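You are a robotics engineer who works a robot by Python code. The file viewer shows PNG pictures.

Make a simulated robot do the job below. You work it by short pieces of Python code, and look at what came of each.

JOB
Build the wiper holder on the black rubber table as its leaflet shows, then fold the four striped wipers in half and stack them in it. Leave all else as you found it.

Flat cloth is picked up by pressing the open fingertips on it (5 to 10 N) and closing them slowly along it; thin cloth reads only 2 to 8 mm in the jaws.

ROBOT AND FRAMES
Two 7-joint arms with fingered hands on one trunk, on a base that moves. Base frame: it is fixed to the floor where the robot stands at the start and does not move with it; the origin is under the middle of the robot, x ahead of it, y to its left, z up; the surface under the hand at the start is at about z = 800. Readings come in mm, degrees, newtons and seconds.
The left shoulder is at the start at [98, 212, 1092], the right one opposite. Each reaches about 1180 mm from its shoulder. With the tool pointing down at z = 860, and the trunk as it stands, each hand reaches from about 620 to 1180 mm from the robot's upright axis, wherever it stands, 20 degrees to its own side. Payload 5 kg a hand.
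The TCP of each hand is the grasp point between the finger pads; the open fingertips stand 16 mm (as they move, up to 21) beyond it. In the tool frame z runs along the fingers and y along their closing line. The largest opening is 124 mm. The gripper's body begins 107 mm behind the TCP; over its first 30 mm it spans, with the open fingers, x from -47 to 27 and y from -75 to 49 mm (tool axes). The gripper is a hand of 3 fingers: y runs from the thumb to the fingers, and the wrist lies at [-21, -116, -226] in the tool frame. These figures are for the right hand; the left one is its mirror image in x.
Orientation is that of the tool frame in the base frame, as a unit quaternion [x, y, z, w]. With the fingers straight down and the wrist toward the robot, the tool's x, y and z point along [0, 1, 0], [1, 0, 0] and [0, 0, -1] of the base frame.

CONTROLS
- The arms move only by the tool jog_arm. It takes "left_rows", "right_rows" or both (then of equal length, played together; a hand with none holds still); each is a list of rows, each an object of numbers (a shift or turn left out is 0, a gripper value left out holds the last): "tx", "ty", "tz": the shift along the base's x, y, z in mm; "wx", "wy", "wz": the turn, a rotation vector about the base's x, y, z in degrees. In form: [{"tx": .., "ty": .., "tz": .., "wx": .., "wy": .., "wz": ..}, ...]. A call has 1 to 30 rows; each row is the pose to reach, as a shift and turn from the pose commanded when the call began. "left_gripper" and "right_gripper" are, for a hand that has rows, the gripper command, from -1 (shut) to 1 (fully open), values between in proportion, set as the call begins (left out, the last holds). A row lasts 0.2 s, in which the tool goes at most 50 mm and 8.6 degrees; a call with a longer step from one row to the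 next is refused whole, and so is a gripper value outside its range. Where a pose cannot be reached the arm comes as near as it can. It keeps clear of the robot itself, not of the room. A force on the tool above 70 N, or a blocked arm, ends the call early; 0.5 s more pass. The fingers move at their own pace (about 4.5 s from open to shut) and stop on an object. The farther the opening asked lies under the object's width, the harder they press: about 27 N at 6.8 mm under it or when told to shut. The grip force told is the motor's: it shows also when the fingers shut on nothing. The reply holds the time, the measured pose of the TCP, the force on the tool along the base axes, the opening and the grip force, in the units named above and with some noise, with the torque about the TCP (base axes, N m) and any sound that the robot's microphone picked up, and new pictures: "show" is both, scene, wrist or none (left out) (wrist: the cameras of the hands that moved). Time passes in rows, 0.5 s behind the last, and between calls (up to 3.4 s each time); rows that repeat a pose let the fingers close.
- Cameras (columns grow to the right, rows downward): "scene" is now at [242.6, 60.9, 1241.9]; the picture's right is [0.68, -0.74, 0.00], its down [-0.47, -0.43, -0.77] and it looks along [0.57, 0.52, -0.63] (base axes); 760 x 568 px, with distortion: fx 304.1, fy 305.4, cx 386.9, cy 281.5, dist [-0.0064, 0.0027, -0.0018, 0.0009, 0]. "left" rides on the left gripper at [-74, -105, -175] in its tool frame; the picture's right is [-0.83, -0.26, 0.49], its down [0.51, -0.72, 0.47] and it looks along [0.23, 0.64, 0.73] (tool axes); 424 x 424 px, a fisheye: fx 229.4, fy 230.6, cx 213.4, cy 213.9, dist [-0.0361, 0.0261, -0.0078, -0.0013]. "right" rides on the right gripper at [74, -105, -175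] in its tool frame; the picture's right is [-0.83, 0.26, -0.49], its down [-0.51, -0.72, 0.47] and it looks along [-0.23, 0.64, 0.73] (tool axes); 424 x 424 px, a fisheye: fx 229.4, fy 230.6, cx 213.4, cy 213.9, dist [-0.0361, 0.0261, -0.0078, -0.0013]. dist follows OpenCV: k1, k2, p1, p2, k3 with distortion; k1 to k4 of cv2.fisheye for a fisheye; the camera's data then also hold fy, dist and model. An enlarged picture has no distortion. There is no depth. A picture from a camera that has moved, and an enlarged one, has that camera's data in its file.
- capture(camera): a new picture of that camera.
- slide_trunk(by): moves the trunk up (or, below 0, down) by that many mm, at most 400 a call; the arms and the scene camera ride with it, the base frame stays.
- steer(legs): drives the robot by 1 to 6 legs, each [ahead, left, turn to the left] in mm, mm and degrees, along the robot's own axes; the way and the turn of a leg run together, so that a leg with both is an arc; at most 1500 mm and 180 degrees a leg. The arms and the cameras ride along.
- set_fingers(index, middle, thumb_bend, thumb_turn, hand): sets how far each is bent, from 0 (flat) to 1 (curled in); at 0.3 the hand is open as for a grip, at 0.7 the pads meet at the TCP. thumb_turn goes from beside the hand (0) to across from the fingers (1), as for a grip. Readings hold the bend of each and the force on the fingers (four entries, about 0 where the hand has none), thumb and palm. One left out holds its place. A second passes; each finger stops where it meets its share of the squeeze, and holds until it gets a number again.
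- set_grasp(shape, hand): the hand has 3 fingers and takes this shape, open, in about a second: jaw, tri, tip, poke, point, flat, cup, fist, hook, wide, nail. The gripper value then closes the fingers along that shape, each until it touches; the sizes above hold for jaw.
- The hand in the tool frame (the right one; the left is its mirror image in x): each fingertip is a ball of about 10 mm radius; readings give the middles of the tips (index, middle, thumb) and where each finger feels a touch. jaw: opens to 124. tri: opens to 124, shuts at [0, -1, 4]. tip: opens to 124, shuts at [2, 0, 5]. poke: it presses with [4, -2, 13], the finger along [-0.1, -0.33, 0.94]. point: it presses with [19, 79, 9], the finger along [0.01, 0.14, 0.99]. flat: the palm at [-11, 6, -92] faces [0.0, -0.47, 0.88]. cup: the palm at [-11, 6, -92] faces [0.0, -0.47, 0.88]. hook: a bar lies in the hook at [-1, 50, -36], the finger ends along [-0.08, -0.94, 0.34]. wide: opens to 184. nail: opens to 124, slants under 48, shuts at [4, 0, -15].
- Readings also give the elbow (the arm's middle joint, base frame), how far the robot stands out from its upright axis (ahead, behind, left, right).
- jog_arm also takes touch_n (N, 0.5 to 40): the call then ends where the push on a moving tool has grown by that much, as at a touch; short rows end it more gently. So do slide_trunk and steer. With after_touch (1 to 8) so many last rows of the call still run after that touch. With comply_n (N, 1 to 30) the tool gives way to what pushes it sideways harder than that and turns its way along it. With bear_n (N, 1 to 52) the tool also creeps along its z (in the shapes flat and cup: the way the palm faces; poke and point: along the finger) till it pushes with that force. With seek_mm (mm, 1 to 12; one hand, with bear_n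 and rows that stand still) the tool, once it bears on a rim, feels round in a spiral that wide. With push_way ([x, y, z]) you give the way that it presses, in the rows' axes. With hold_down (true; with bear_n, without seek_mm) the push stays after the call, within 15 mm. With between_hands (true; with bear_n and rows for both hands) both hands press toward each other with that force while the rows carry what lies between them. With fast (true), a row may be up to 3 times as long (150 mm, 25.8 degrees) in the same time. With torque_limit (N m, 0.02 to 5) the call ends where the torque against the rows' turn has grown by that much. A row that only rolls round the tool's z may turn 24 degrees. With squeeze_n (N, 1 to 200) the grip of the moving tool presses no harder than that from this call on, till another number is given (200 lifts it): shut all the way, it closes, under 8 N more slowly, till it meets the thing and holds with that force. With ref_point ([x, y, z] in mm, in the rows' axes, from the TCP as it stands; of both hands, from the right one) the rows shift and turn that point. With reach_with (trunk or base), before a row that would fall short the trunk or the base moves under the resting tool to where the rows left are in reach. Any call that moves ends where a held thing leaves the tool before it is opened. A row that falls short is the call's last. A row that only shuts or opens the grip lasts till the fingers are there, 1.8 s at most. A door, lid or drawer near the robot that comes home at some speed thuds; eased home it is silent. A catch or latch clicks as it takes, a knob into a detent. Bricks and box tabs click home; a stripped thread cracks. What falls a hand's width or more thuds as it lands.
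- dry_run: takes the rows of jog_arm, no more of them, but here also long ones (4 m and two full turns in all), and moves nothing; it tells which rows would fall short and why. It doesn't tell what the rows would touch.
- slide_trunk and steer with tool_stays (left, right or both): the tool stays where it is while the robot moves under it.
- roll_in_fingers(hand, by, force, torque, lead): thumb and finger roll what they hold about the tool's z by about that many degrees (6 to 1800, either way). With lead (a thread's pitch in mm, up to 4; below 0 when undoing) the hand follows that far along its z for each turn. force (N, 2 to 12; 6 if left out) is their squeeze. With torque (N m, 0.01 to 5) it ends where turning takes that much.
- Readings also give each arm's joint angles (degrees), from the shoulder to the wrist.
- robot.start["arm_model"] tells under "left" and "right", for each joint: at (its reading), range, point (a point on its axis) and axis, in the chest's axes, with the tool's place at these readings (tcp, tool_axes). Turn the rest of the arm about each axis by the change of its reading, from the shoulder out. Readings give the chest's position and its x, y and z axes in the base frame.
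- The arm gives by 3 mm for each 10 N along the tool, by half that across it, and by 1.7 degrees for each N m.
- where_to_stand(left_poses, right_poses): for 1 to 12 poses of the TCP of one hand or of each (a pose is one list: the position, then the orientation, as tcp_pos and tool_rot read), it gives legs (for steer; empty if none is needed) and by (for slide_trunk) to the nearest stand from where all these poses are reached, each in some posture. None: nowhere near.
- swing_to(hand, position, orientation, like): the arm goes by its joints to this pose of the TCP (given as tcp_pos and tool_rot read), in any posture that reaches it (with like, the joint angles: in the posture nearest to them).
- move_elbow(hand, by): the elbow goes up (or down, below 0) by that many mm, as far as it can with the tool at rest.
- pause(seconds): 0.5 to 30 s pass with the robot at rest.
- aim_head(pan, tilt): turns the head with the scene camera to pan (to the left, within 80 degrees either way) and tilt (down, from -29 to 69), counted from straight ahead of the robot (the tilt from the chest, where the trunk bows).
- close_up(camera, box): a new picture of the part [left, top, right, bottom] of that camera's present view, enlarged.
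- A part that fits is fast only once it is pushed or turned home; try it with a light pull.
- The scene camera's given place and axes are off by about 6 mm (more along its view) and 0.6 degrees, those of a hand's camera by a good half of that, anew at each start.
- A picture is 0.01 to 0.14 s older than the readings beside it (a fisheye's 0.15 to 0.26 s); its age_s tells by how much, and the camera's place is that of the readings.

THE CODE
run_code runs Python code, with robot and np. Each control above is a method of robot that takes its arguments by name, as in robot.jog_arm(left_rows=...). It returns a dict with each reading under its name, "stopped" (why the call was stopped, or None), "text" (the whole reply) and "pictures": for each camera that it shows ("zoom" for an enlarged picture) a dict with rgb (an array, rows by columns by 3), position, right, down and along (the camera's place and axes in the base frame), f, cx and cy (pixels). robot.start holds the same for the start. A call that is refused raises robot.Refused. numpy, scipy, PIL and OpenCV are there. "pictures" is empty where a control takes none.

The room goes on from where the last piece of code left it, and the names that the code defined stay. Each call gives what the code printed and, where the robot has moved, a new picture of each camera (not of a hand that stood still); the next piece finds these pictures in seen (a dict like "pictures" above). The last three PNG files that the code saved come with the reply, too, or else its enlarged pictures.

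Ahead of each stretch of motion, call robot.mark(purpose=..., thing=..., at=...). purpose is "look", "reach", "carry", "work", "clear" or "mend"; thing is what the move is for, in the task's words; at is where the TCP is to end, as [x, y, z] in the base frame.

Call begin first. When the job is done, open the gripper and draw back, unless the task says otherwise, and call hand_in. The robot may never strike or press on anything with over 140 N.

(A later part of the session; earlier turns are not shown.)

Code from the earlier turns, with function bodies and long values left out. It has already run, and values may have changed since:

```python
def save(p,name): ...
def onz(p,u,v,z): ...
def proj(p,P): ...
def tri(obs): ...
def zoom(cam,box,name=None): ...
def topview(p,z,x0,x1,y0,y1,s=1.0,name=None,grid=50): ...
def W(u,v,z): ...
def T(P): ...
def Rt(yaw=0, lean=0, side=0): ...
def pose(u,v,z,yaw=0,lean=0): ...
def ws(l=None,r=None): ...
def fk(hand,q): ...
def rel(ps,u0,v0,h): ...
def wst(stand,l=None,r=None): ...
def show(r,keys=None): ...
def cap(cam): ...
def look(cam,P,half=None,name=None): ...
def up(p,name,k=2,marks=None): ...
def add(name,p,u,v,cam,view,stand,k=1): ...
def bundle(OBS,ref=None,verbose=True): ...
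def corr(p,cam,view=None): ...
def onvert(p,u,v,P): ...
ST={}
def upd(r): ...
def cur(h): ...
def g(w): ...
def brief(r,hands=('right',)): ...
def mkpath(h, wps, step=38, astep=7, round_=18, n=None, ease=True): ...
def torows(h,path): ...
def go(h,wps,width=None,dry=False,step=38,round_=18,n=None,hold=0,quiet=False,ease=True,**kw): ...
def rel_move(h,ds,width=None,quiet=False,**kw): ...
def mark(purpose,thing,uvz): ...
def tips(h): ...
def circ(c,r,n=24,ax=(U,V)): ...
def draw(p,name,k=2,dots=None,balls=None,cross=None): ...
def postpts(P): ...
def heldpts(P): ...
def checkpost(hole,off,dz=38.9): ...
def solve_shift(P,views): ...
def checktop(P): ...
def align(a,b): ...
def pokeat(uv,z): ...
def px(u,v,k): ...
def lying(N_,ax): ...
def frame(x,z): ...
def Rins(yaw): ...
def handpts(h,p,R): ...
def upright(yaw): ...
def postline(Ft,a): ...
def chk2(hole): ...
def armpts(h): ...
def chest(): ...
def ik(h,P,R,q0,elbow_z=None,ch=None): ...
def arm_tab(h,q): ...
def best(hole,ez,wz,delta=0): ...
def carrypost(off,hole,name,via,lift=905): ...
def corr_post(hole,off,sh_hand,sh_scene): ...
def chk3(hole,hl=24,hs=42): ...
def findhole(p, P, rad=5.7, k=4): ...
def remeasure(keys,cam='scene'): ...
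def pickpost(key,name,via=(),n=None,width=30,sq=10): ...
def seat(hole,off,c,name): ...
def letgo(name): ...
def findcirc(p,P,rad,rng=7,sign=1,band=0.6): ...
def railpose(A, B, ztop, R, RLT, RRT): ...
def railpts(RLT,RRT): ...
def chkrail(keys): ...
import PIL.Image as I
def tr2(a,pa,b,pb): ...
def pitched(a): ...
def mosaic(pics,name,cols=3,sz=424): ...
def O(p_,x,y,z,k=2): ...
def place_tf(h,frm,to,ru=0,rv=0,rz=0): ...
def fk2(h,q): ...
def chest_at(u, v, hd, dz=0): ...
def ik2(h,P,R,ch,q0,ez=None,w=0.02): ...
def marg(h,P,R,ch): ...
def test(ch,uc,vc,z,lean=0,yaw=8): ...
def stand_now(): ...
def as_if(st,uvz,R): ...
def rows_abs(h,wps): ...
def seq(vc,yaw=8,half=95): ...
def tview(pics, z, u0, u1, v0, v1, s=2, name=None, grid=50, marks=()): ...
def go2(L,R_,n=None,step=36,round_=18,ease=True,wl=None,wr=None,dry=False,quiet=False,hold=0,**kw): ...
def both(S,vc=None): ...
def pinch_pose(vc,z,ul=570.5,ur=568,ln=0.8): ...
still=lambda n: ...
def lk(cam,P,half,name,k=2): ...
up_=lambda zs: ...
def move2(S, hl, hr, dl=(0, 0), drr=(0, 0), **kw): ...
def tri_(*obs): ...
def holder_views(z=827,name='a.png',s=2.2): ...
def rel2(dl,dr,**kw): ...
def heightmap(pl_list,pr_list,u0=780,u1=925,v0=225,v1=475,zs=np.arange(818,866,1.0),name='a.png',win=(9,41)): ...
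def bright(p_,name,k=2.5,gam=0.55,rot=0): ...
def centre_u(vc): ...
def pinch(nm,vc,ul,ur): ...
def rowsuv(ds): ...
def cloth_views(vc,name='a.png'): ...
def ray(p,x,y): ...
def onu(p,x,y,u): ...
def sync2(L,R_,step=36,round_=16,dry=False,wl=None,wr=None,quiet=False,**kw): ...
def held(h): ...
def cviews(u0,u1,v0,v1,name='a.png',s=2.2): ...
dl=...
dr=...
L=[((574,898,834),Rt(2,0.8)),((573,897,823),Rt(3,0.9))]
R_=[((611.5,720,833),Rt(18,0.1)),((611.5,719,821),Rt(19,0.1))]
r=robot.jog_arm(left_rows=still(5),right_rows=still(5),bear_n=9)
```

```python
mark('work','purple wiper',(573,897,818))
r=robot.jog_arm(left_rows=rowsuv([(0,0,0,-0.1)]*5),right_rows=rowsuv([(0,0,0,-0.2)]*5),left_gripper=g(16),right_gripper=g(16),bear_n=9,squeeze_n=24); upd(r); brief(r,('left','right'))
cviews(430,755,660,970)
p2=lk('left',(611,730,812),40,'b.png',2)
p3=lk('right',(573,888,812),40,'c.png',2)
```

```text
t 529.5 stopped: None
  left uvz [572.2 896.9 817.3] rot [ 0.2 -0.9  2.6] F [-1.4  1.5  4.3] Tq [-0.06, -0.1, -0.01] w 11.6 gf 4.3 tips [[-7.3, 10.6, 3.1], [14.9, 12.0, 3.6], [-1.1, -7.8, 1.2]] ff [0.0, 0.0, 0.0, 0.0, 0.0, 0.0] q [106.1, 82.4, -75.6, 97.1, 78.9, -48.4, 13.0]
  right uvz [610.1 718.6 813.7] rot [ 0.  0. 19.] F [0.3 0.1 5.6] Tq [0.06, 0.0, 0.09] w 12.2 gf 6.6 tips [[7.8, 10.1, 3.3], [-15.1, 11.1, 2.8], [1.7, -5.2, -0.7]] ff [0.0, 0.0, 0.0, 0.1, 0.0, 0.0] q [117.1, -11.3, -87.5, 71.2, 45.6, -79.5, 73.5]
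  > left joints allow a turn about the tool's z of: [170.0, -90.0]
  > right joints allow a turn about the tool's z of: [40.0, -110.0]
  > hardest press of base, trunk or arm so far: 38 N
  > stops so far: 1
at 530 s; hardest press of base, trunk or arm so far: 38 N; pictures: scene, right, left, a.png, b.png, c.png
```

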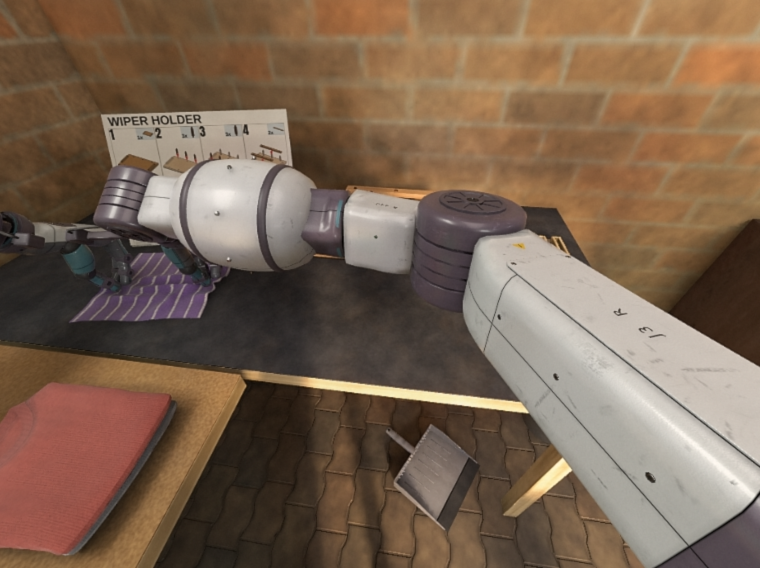

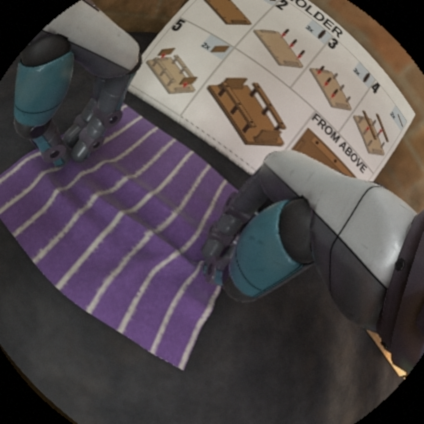

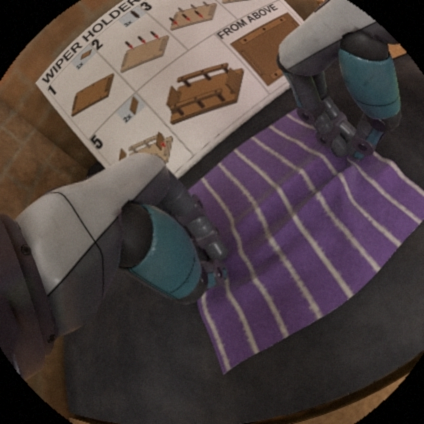

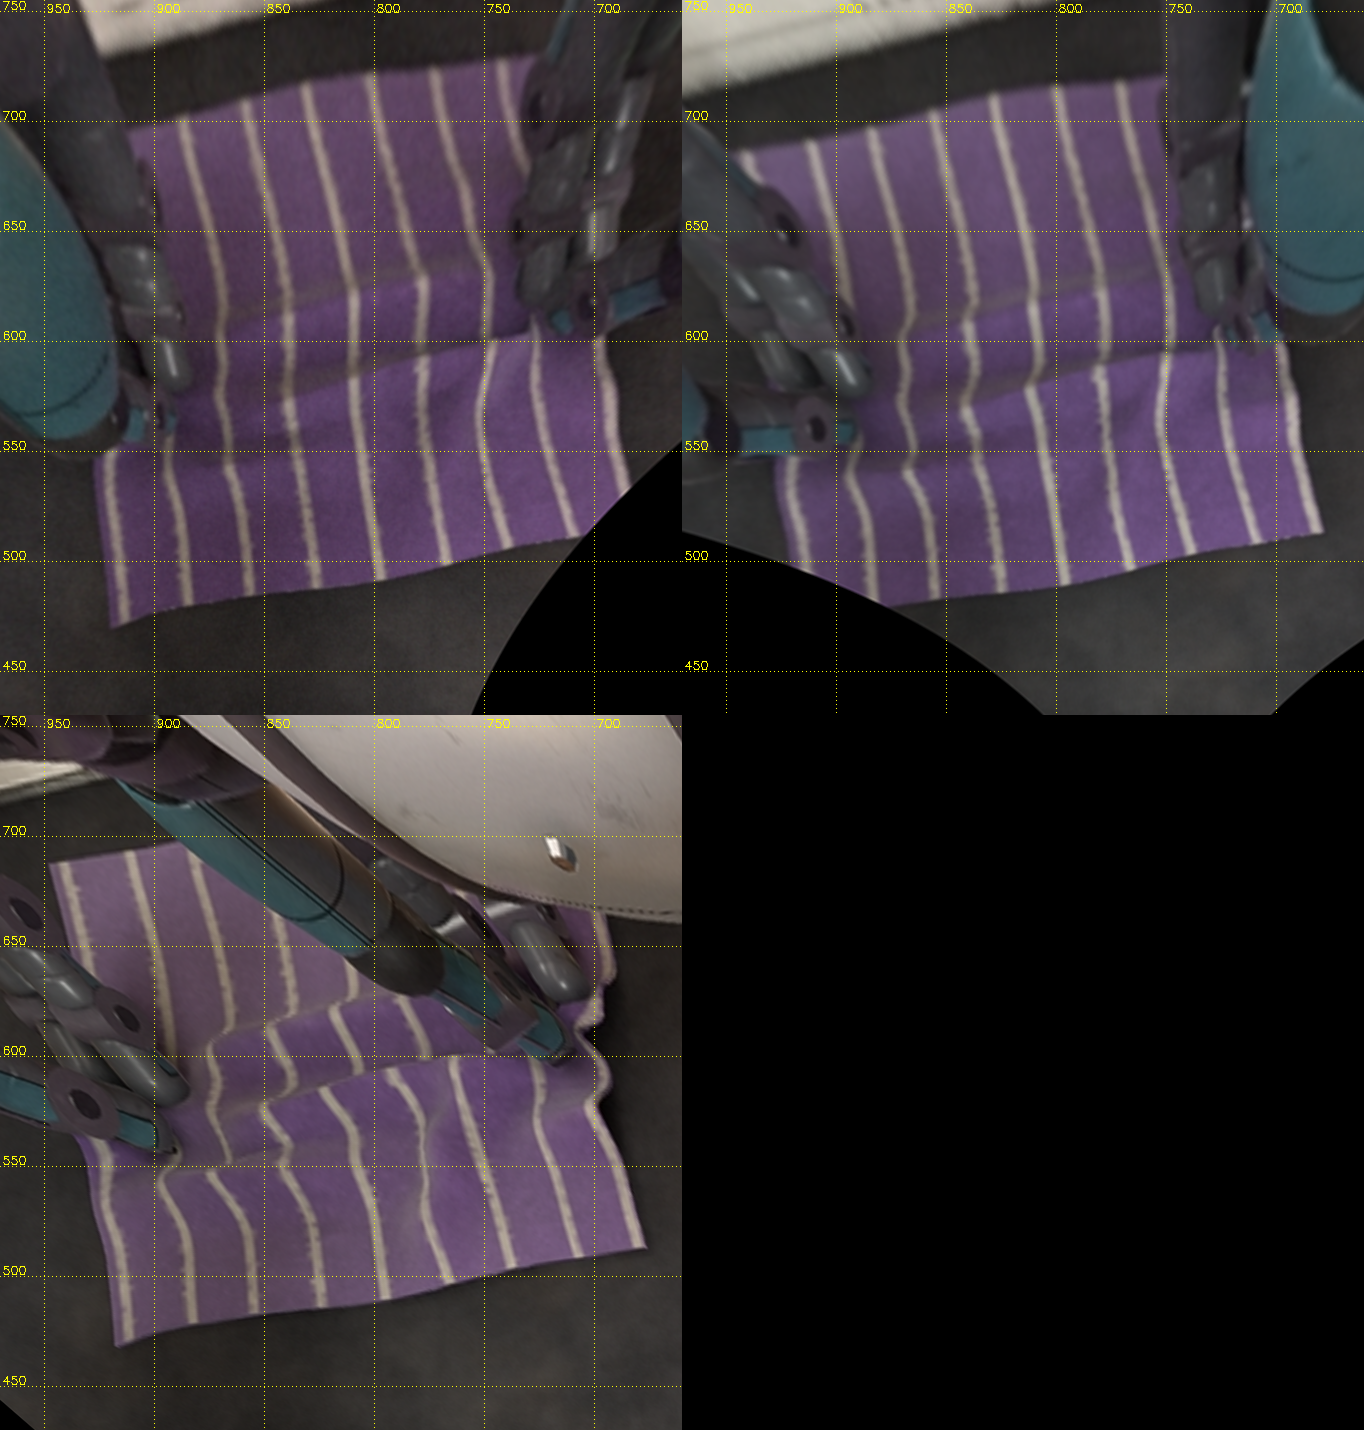

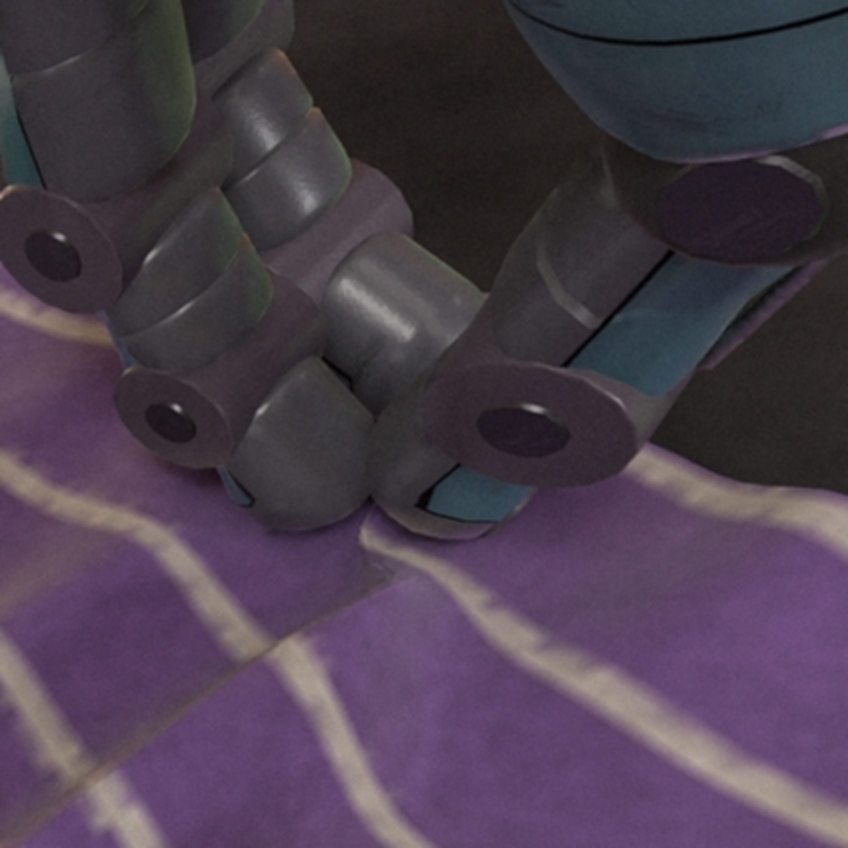

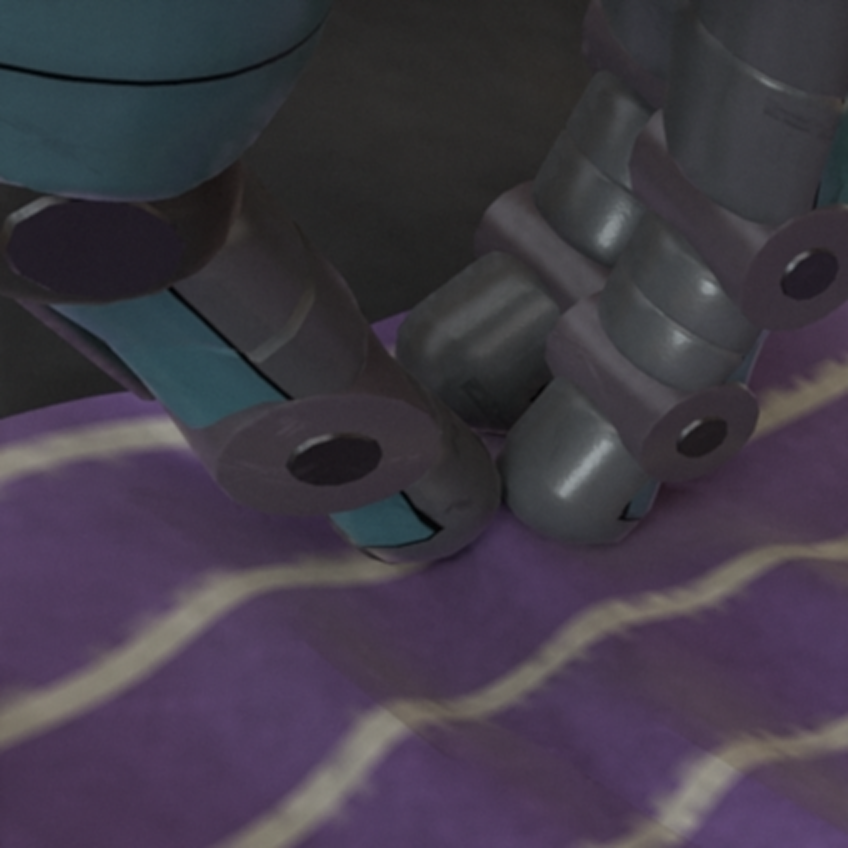

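```python
def drypath(L,R_):
    rl=torows('left',[(W(*w),q) for w,q in L]); rr=torows('right',[(W(*w),q) for w,q in R_])
    o=robot.dry_run(left_rows=rl,right_rows=rr); print(o['text'][:900]); return o
def pair(uc,vc,z,ang,half=91,ln=0,dy=8):
    # ang: yaw of the pair; left hand lies on the pair's left
    a=np.radians(ang); e=np.array([-np.sin(a),np.cos(a)])*half
    return ((uc+e[0],vc+e[1],z),Rt(ang-dy,ln)),((uc-e[0],vc-e[1],z),Rt(ang+dy,ln))
for ang in (99,90,80):
    S=[pair(590,808,850,11)]+[pair(575,803,860,a) for a in np.linspace(25,ang,5)]+[pair(575,803,817,ang)]
    print('ang',ang); drypath([s[0] for s in S],[s[1] for s in S])
```

```text
ang 99
right hand would fall short: row 6, 7 (row 6: joint 2 at its end (1 is at the shoulder); short by 31.0 mm and 18.0 degrees; no clear posture reaches the last pose from here; it does with the base 71.0 mm ahead and 71.0 to the left and the trunk moved by -150.0; with reach_with the robot looks for a place from which the rows are in reach)
left fingertips at the last pose, as now bent (base frame): [[340.0, 875.0, 809.0], [317.0, 873.0, 808.0], [336.0, 854.0, 810.0]]
right fingertips at the last pose, as now bent (base frame): [[494.0, 930.0, 811.0], [514.0, 942.0, 811.0], [509.0, 917.0, 813.0]]
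ang 90
right hand would fall short: row 6, 7 (row 6: joint 2 at its end (1 is at the shoulder); short by 16.0 mm and 9.0 degrees; no clear posture reaches the last pose from here; it does with the base 71.0 mm ahead and 71.0 to the left; it does with the tool turned by [27.0, -13.0, 0.0] degrees about the base axes; with reach_with the robot looks for a place from which the rows are in reach)
left fingertips at the last pose, as now bent (base frame): [[338.0, 887.0, 809.0], [315.0, 889.0, 808.0], [331.0, 868.0, 810.0]]
right fingertips at the last pose, as now bent (base frame): [[499.0, 918.0, 811.0], [520.0, 927.0, 811.0], [511.0, 903.0, 813.0]]
ang 80
right hand would fall short: row 7 (row 7: joint 2 at its end (1 is at the shoulder); short by 4.0 mm and 0.0 degrees; the last pose is in reach with the trunk moved by -50.0 mm; with reach_with the robot looks for a place from which the rows are in reach)
left fingertips at the last pose, as now bent (base frame): [[338.0, 902.0, 809.0], [315.0, 907.0, 808.0], [327.0, 884.0, 810.0]]
right fingertips at the last pose, as now bent (base frame): [[501.0, 903.0, 811.0], [524.0, 909.0, 811.0], [511.0, 887.0, 813.0]]
at 530 s; hardest press of base, trunk or arm so far: 38 N; pictures: scene
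```

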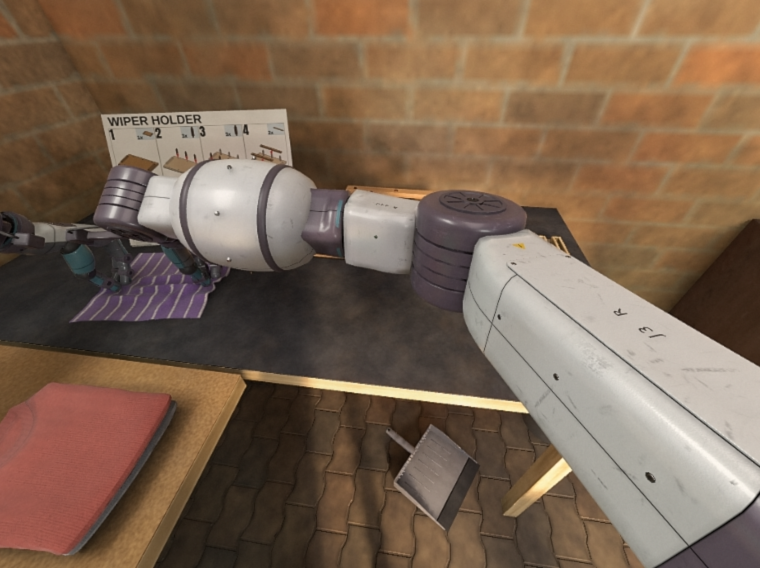

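```python
def okpath(uc,vc,ang,dy=8):
    S=[pair(590,808,850,11)]+[pair(uc,vc,860,a,dy=dy) for a in np.linspace(25,ang,5)]+[pair(uc,vc,817,ang,dy=dy),pair(uc,vc,810,ang,dy=dy)]
    rl=torows('left',[(W(*s[0][0]),s[0][1]) for s in S]); rr=torows('right',[(W(*s[1][0]),s[1][1]) for s in S])
    t=robot.dry_run(left_rows=rl,right_rows=rr)['text'].split('\n')
    return ' | '.join(x[:130] for x in t if 'fingertips' not in x)
for vc in (770,730,690,640):
    for ang in (99,88):
        print(vc,ang,okpath(565,vc,ang))
print(ST['stands out'],ST['trunk travel left (down, up)'],stand_now())
```

```text
770 99 right hand would fall short: row 6, 7, 8 (row 6: joint 2 at its end (1 is at the shoulder); short by 12.0 mm and 7.0 degrees; the 
770 88 every row is in reach
730 99 every row is in reach
730 88 every row is in reach
690 99 every row is in reach
690 88 every row is in reach
640 99 every row is in reach
640 88 every row is in reach
[830.0, 300.0, 750.0, 290.0] [-289.0, 274.0] (np.float64(-91.86262684699753), np.float64(229.7884631324412), 7.600000000000001)
at 530 s; hardest press of base, trunk or arm so far: 38 N; pictures: scene
```

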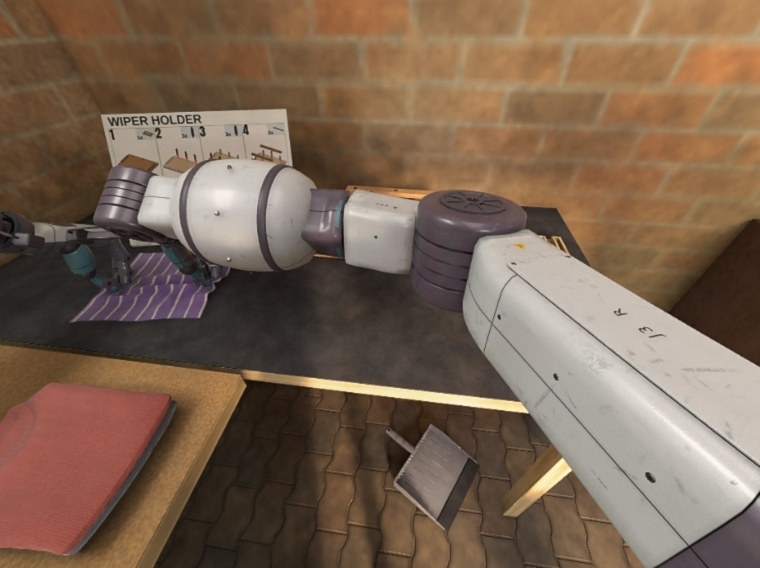

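```python
mark('mend','purple wiper',(635,624,817))
L=[((572,897,836),Rt(3,0.6)),((566,895,848),Rt(3,0.3)),((560,890,855),Rt(3,0))]
R_=[((610.5,719,836),Rt(19,0)),((654,720,836),Rt(17,-0.2)),((658,720,822),Rt(16,-0.3))]
r=sync2(L,R_,step=14,round_=5,quiet=True); print(r['stopped'])
r=robot.jog_arm(right_rows=still(4),bear_n=6.5); upd(r); brief(r,('right',))
cviews(430,755,660,970)
```

```text
elbows [  10.  933. 1079.] [ 469.  223. 1043.]
stopped in row 4 (right hand): the held thing left the tool; the commanded pose is now the measured one
t 532.4 stopped: None
  right uvz [623.2 719.7 823.2] rot [ 0.   0.2 18.4] F [ 0.2 -0.4  0.4] Tq [0.03, 0.08, 0.08] w 16.5 gf 0.1 tips [[8.2, 16.0, 4.8], [-14.5, 17.8, 5.4], [0.3, -17.9, 3.5]] ff [0.1, 0.0, 0.1, 0.0, 0.0, 0.1] q [117.3, -11.7, -86.1, 69.3, 45.8, -79.7, 71.9]
  > right joints allow a turn about the tool's z of: [40.0, -110.0]
  > hardest press of base, trunk or arm so far: 38 N
  > stops so far: 1
at 532 s; hardest press of base, trunk or arm so far: 38 N; pictures: scene, right, left, a.png
```

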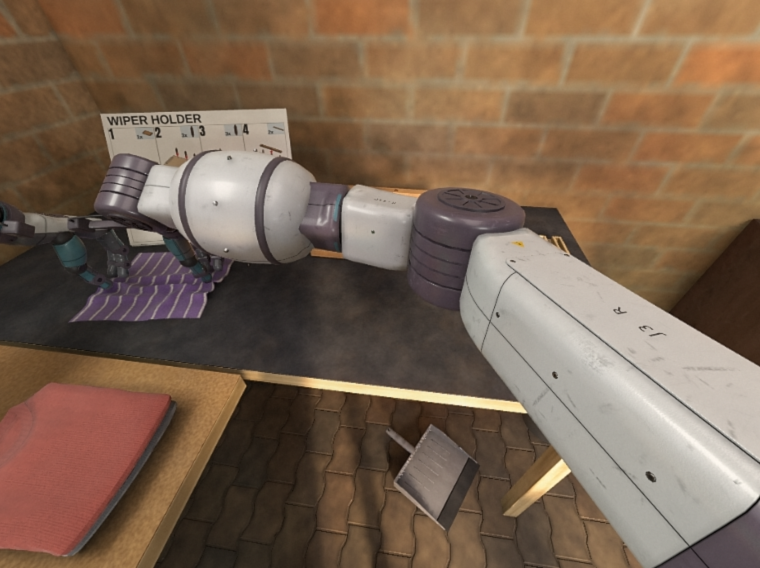

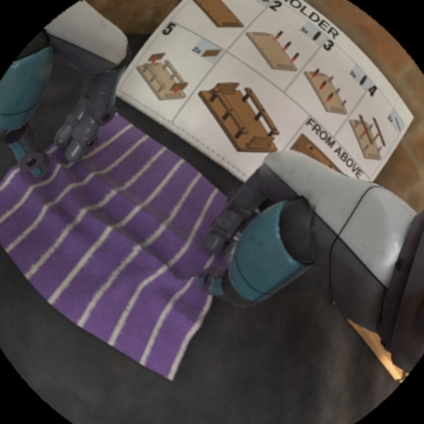

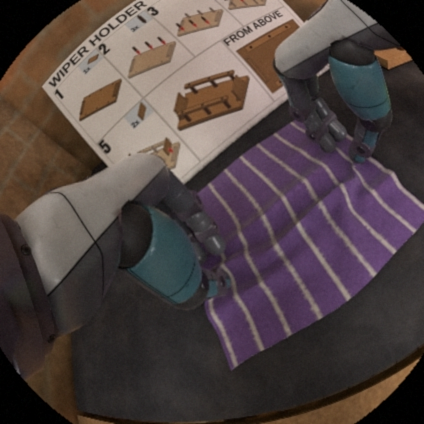

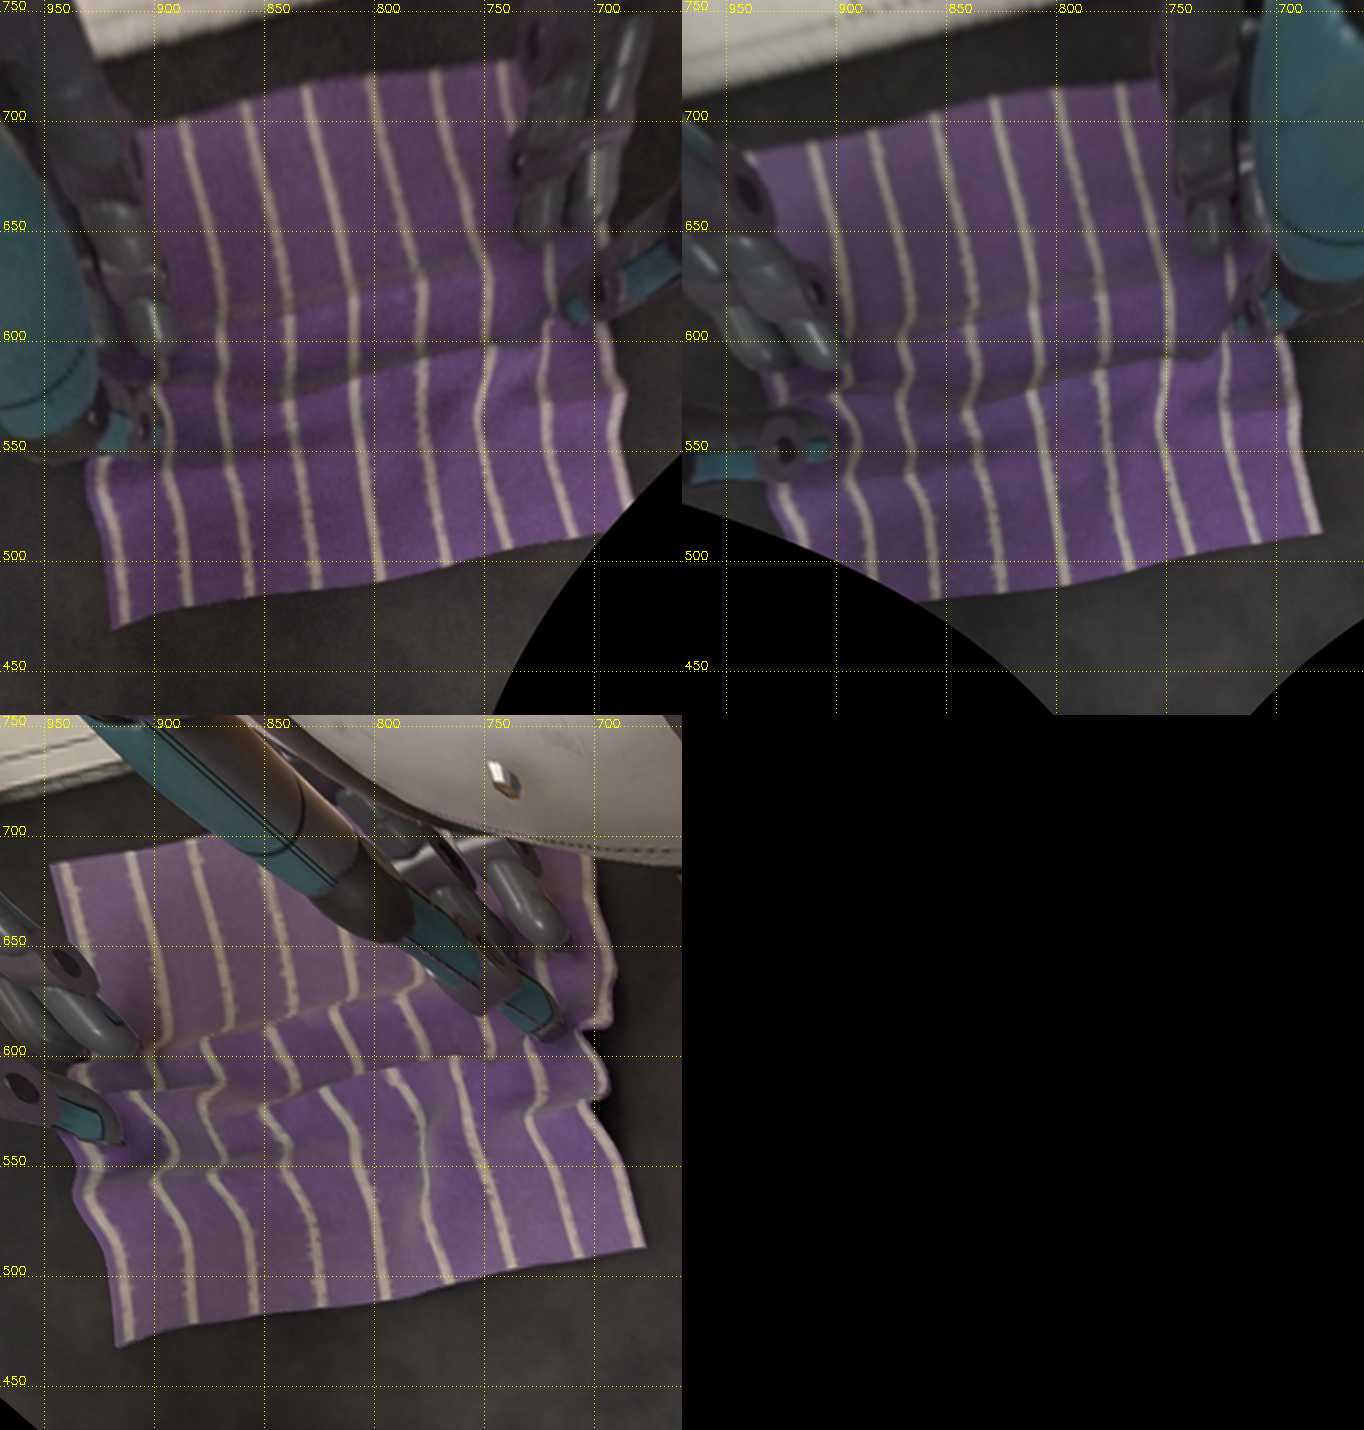

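```python
p1=corr(look('scene',W(600,735,810),32),'scene'); bright_=lambda p,n,k=1:I.fromarray(np.clip((p['rgb']/255.)**0.7*290,0,255).astype(np.uint8)).resize((p['rgb'].shape[1]*k,p['rgb'].shape[0]*k),I.BICUBIC).save(n)
bright_(p1,'a.png')
p2=corr(look('left',W(605,735,810),45),'left'); bright_(p2,'b.png',2)
p3=corr(look('right',W(572,885,810),45),'right'); bright_(p3,'c.png',2)
```

```text
at 532 s; hardest press of base, trunk or arm so far: 38 N; pictures: a.png, b.png, c.png
```

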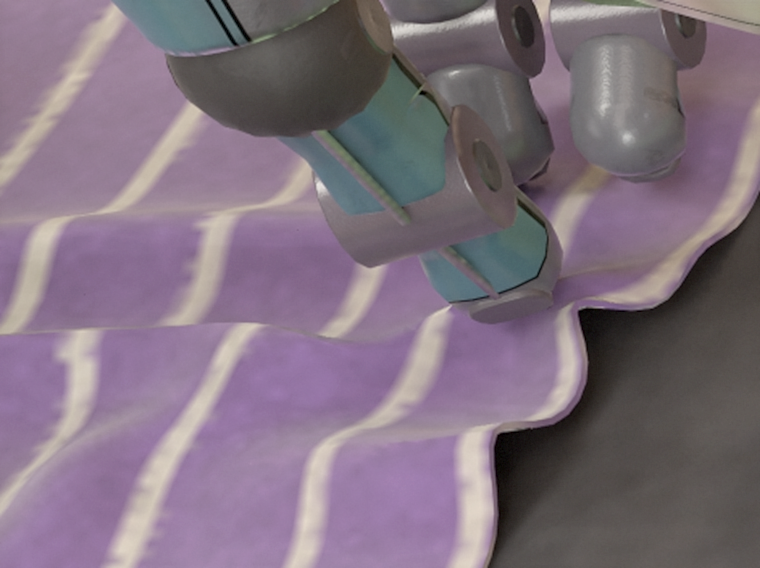

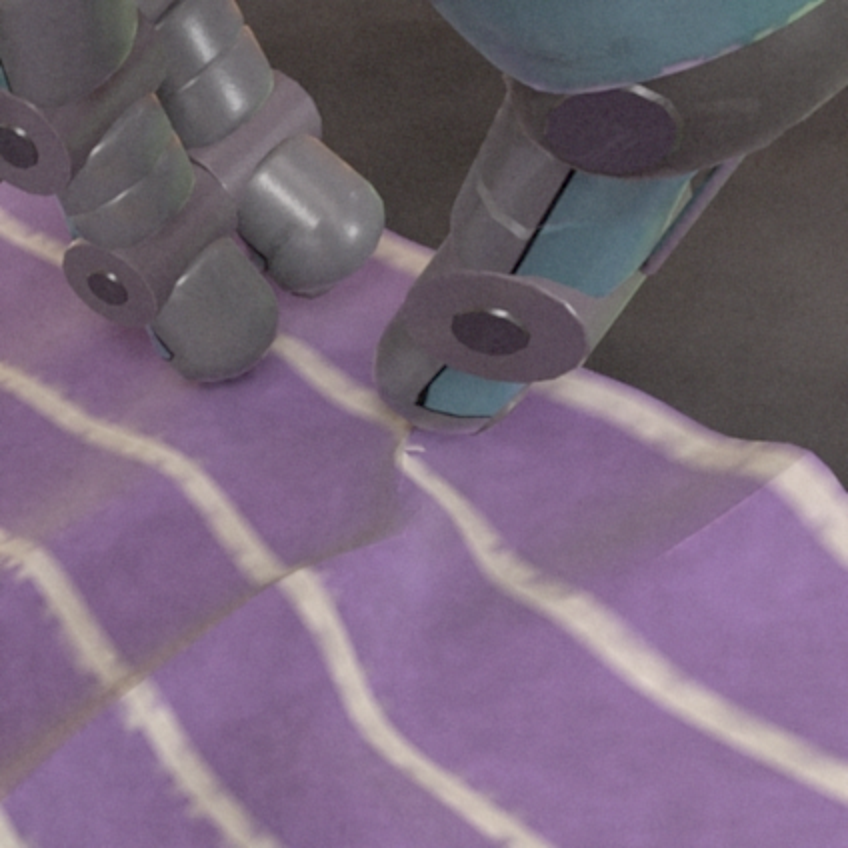

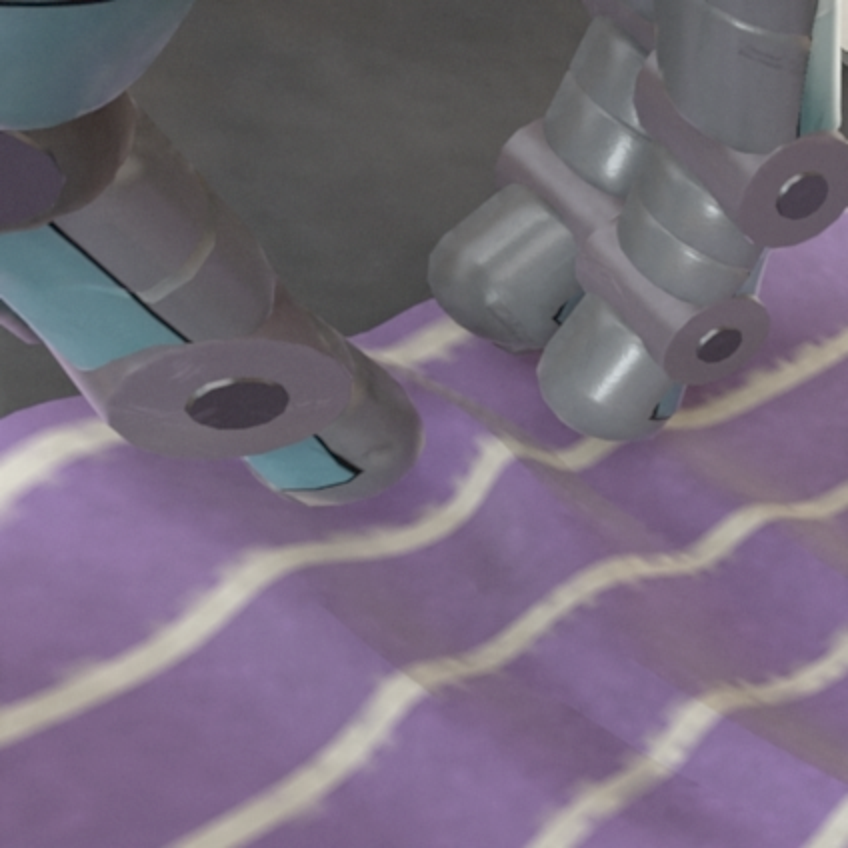

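```python
print(T(cur('left')[0]),T(cur('right')[0]))
mark('mend','purple wiper',(583,897,818))
L=[((576,896.5,842),Rt(3,0.8)),((583,897,836),Rt(3,0.9)),((583,897,824),Rt(3,0.9))]
R_=[((621,719.5,835),Rt(19,0.1)),((615,719,835),Rt(19,0.1)),((615,719,822),Rt(19,0.1))]
r=sync2(L,R_,step=7,round_=3,wl=32,wr=32,quiet=True); print(r['stopped'])
if not r['stopped']:
    r=robot.jog_arm(left_rows=still(5),right_rows=still(5),bear_n=7); upd(r); brief(r,('left','right'))
cviews(430,755,660,970)
p2=corr(look('left',W(612,730,810),42),'left'); bright_(p2,'b.png',2)
p3=corr(look('right',W(580,888,810),42),'right'); bright_(p3,'c.png',2)
```

```text
[570.8 897.  834.9] [623.2 719.7 823.2]
elbows [  21.  931. 1074.] [ 469.  220. 1033.]
None
t 535.8 stopped: None
  left uvz [581.7 896.5 817.7] rot [ 0.1 -0.8  3.1] F [-1.   0.6  4.5] Tq [-0.03, -0.06, 0.0] w 32.7 gf 3.4 tips [[-8.4, 23.5, 3.5], [16.1, 22.9, 3.9], [-0.3, -22.9, 1.8]] ff [0.1, 0.0, 0.0, 0.0, 1.2, 0.0] q [105.3, 81.2, -74.2, 96.0, 78.2, -49.3, 13.6]
  right uvz [614.6 718.5 816.9] rot [ 0.1 -0.1 18.8] F [ 1.6 -1.3  8.7] Tq [0.03, -0.01, 0.03] w 29.7 gf 0.0 tips [[7.6, 24.7, 5.0], [-15.1, 26.1, 5.0], [-1.5, -25.7, 4.2]] ff [0.0, 0.0, 0.0, 0.0, 0.0, 0.0] q [116.4, -11.4, -86.1, 70.6, 44.7, -80.0, 72.4]
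  > left joints allow a turn about the tool's z of: [170.0, -90.0]
  > right joints allow a turn about the tool's z of: [40.0, -110.0]
  > hardest press of base, trunk or arm so far: 38 N
  > stops so far: 1
at 536 s; hardest press of base, trunk or arm so far: 38 N; pictures: scene, right, left, a.png, b.png, c.png
```

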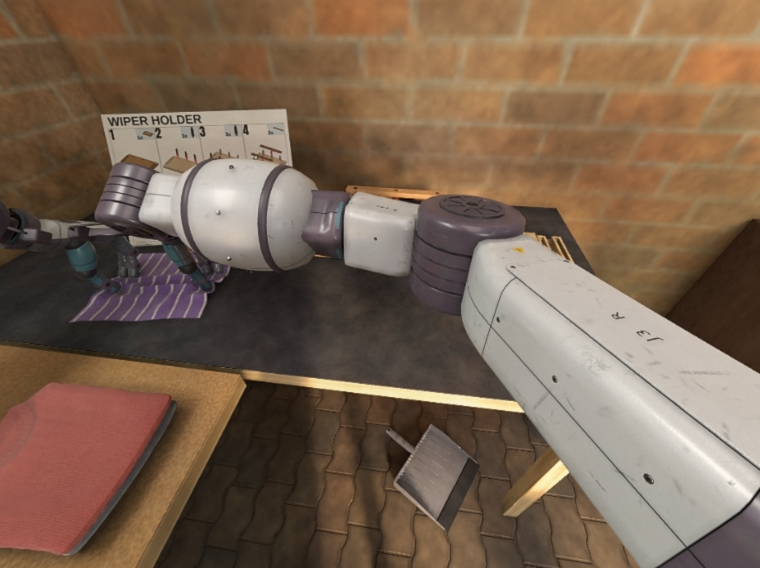

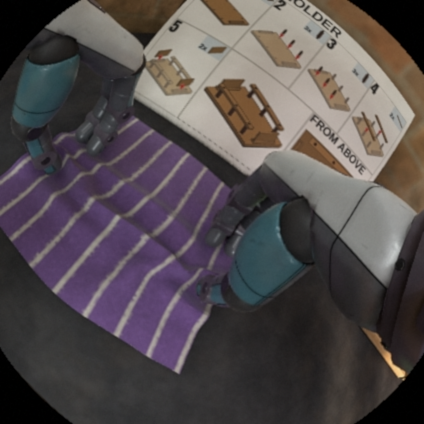

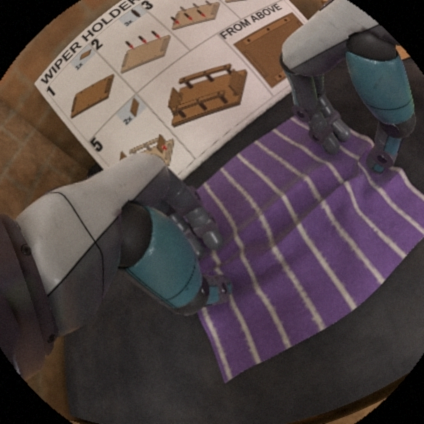

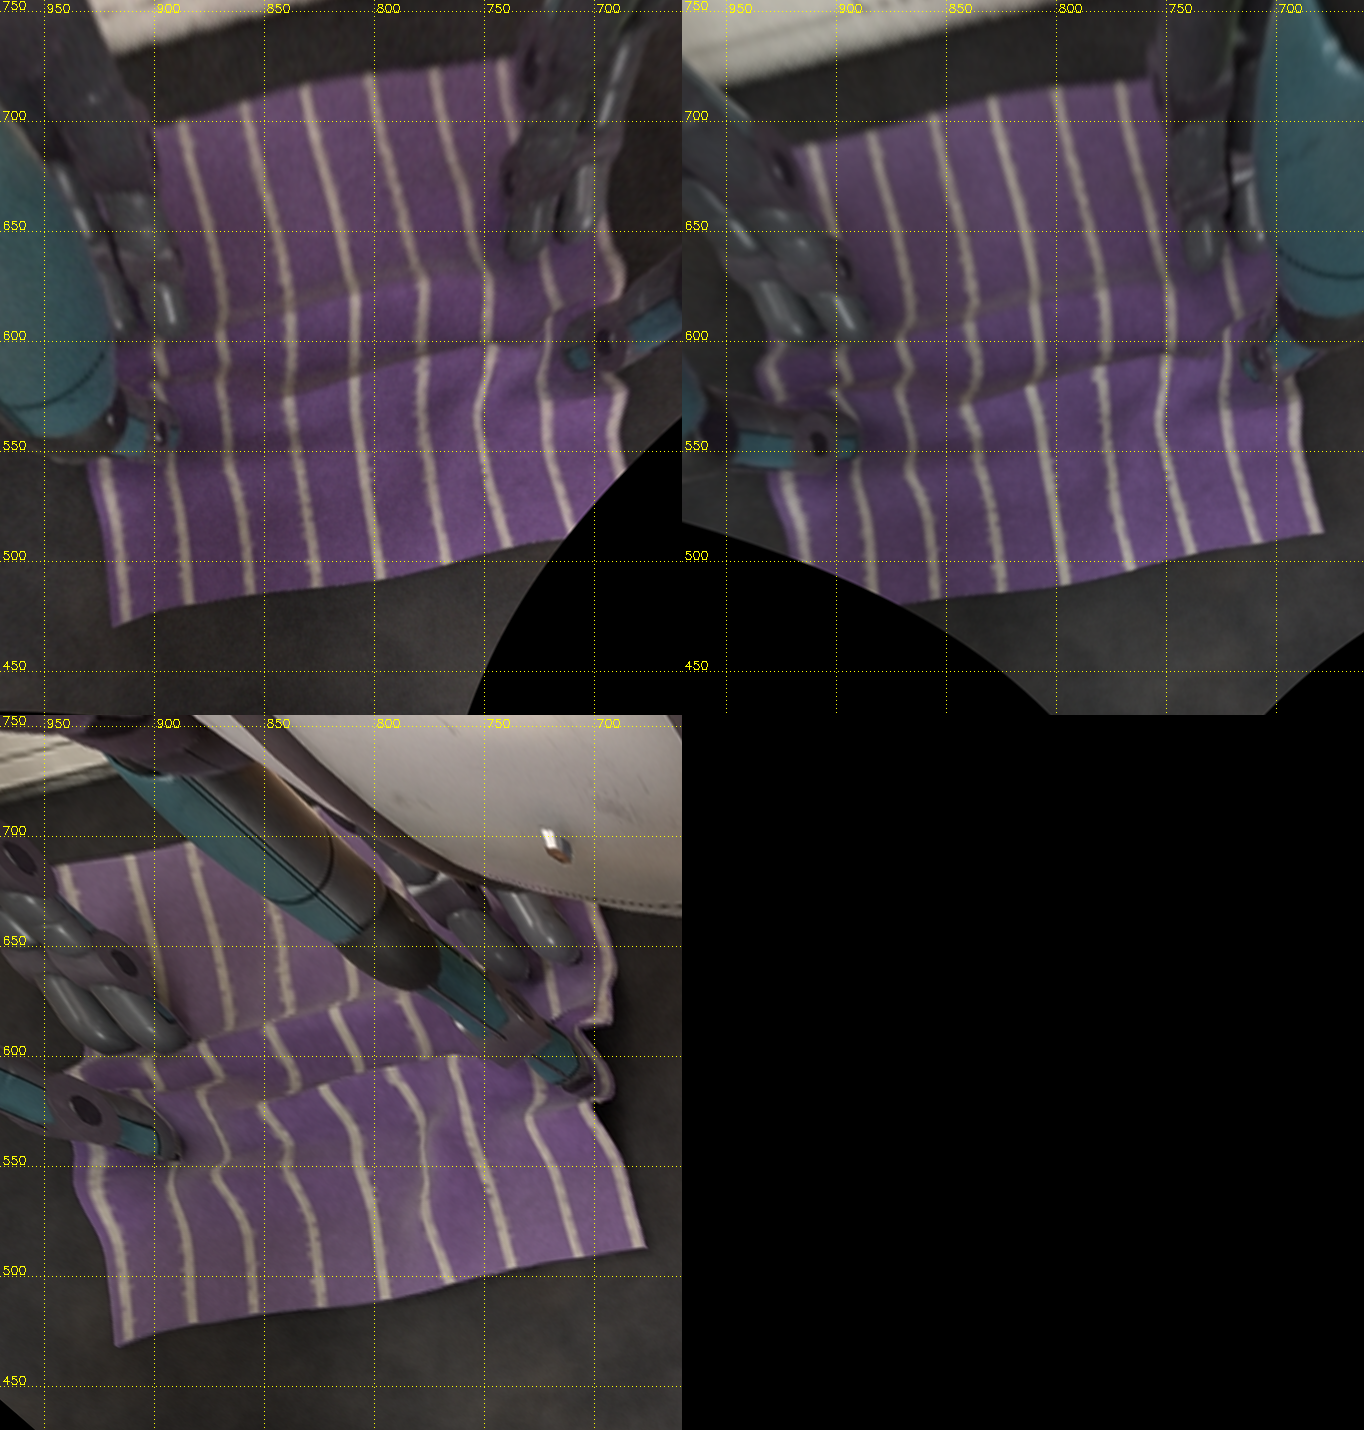

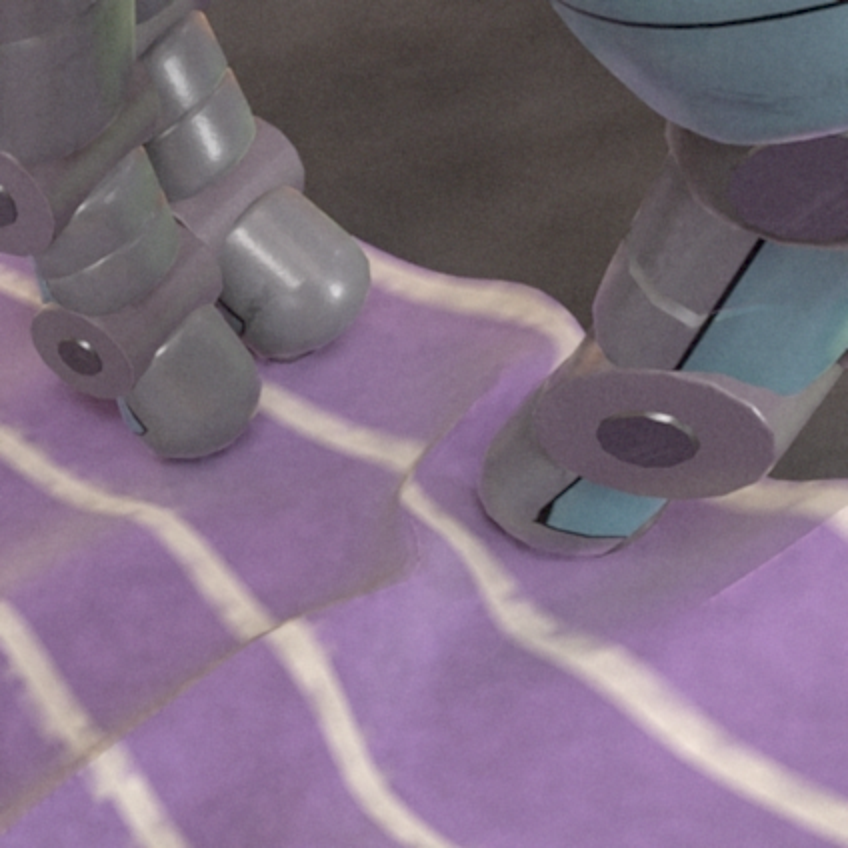

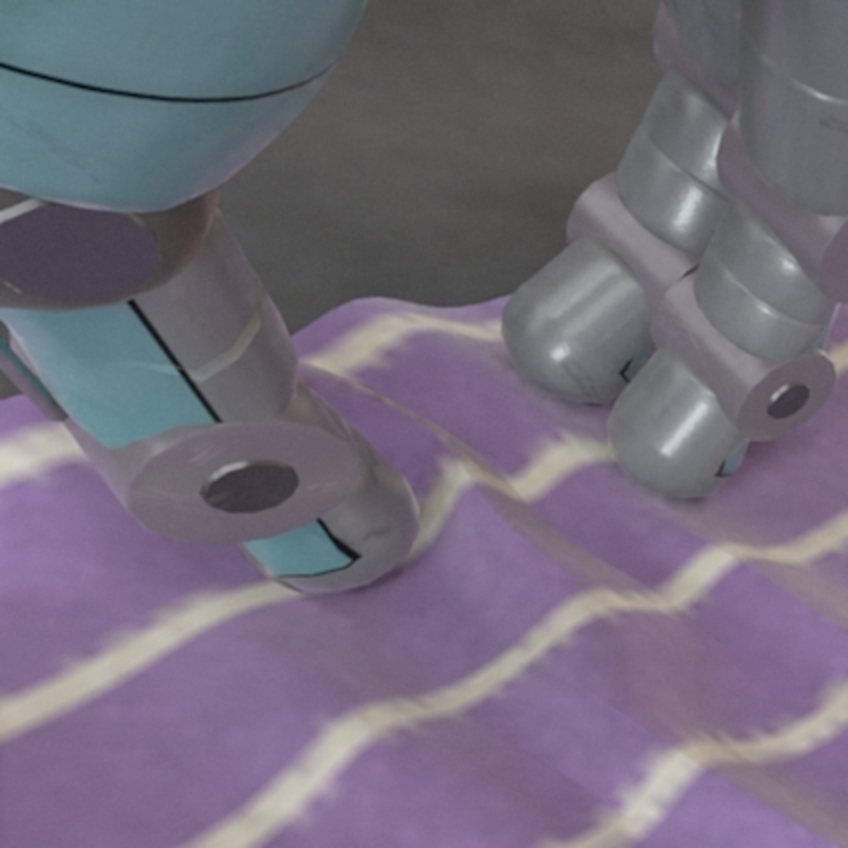

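```python
mark('work','purple wiper',(582,897,818))
r=robot.jog_arm(left_rows=rowsuv([(0,0,0,0)]*9),right_rows=rowsuv([(0,0,0,-0.2)]*9),left_gripper=-1,right_gripper=-1,bear_n=7.5,squeeze_n=16); upd(r); brief(r,('left','right'))
print(held('left'),held('right'))
cviews(430,755,660,970)
p2=corr(look('left',W(612,730,810),42),'left'); bright_(p2,'b.png',2)
p3=corr(look('right',W(580,888,810),42),'right'); bright_(p3,'c.png',2)
```

```text
t 538.2 stopped: None
  left uvz [583.3 896.7 817.7] rot [ 0.2 -1.3  3.3] F [2.  1.9 8.2] Tq [-0.05, -0.18, 0.05] w 9.2 gf 16.2 tips [[-8.3, 12.4, 3.3], [15.9, 9.5, 2.1], [-1.7, -3.9, 0.2]] ff [0.0, 0.0, 0.1, 0.0, 0.0, 0.0] q [105.1, 81.3, -74.1, 96.1, 77.9, -48.6, 14.0]
  right uvz [614.9 718.9 814.8] rot [-0.1 -0.6 18.9] F [1.1 0.7 7.7] Tq [-0.03, -0.06, 0.06] w 10.2 gf 15.4 tips [[7.5, 12.2, 3.0], [-14.6, 7.9, 3.4], [1.7, -9.0, 0.3]] ff [0.0, 0.1, 0.0, 0.0, 0.1, 0.1] q [116.2, -11.3, -86.4, 70.9, 44.0, -79.9, 72.7]
  > left joints allow a turn about the tool's z of: [170.0, -90.0]
  > right joints allow a turn about the tool's z of: [40.0, -110.0]
  > hardest press of base, trunk or arm so far: 38 N
  > stops so far: 1
[17.9 22.2] [22.1 23.7]
at 538 s; hardest press of base, trunk or arm so far: 38 N; pictures: scene, right, left, a.png, b.png, c.png
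```

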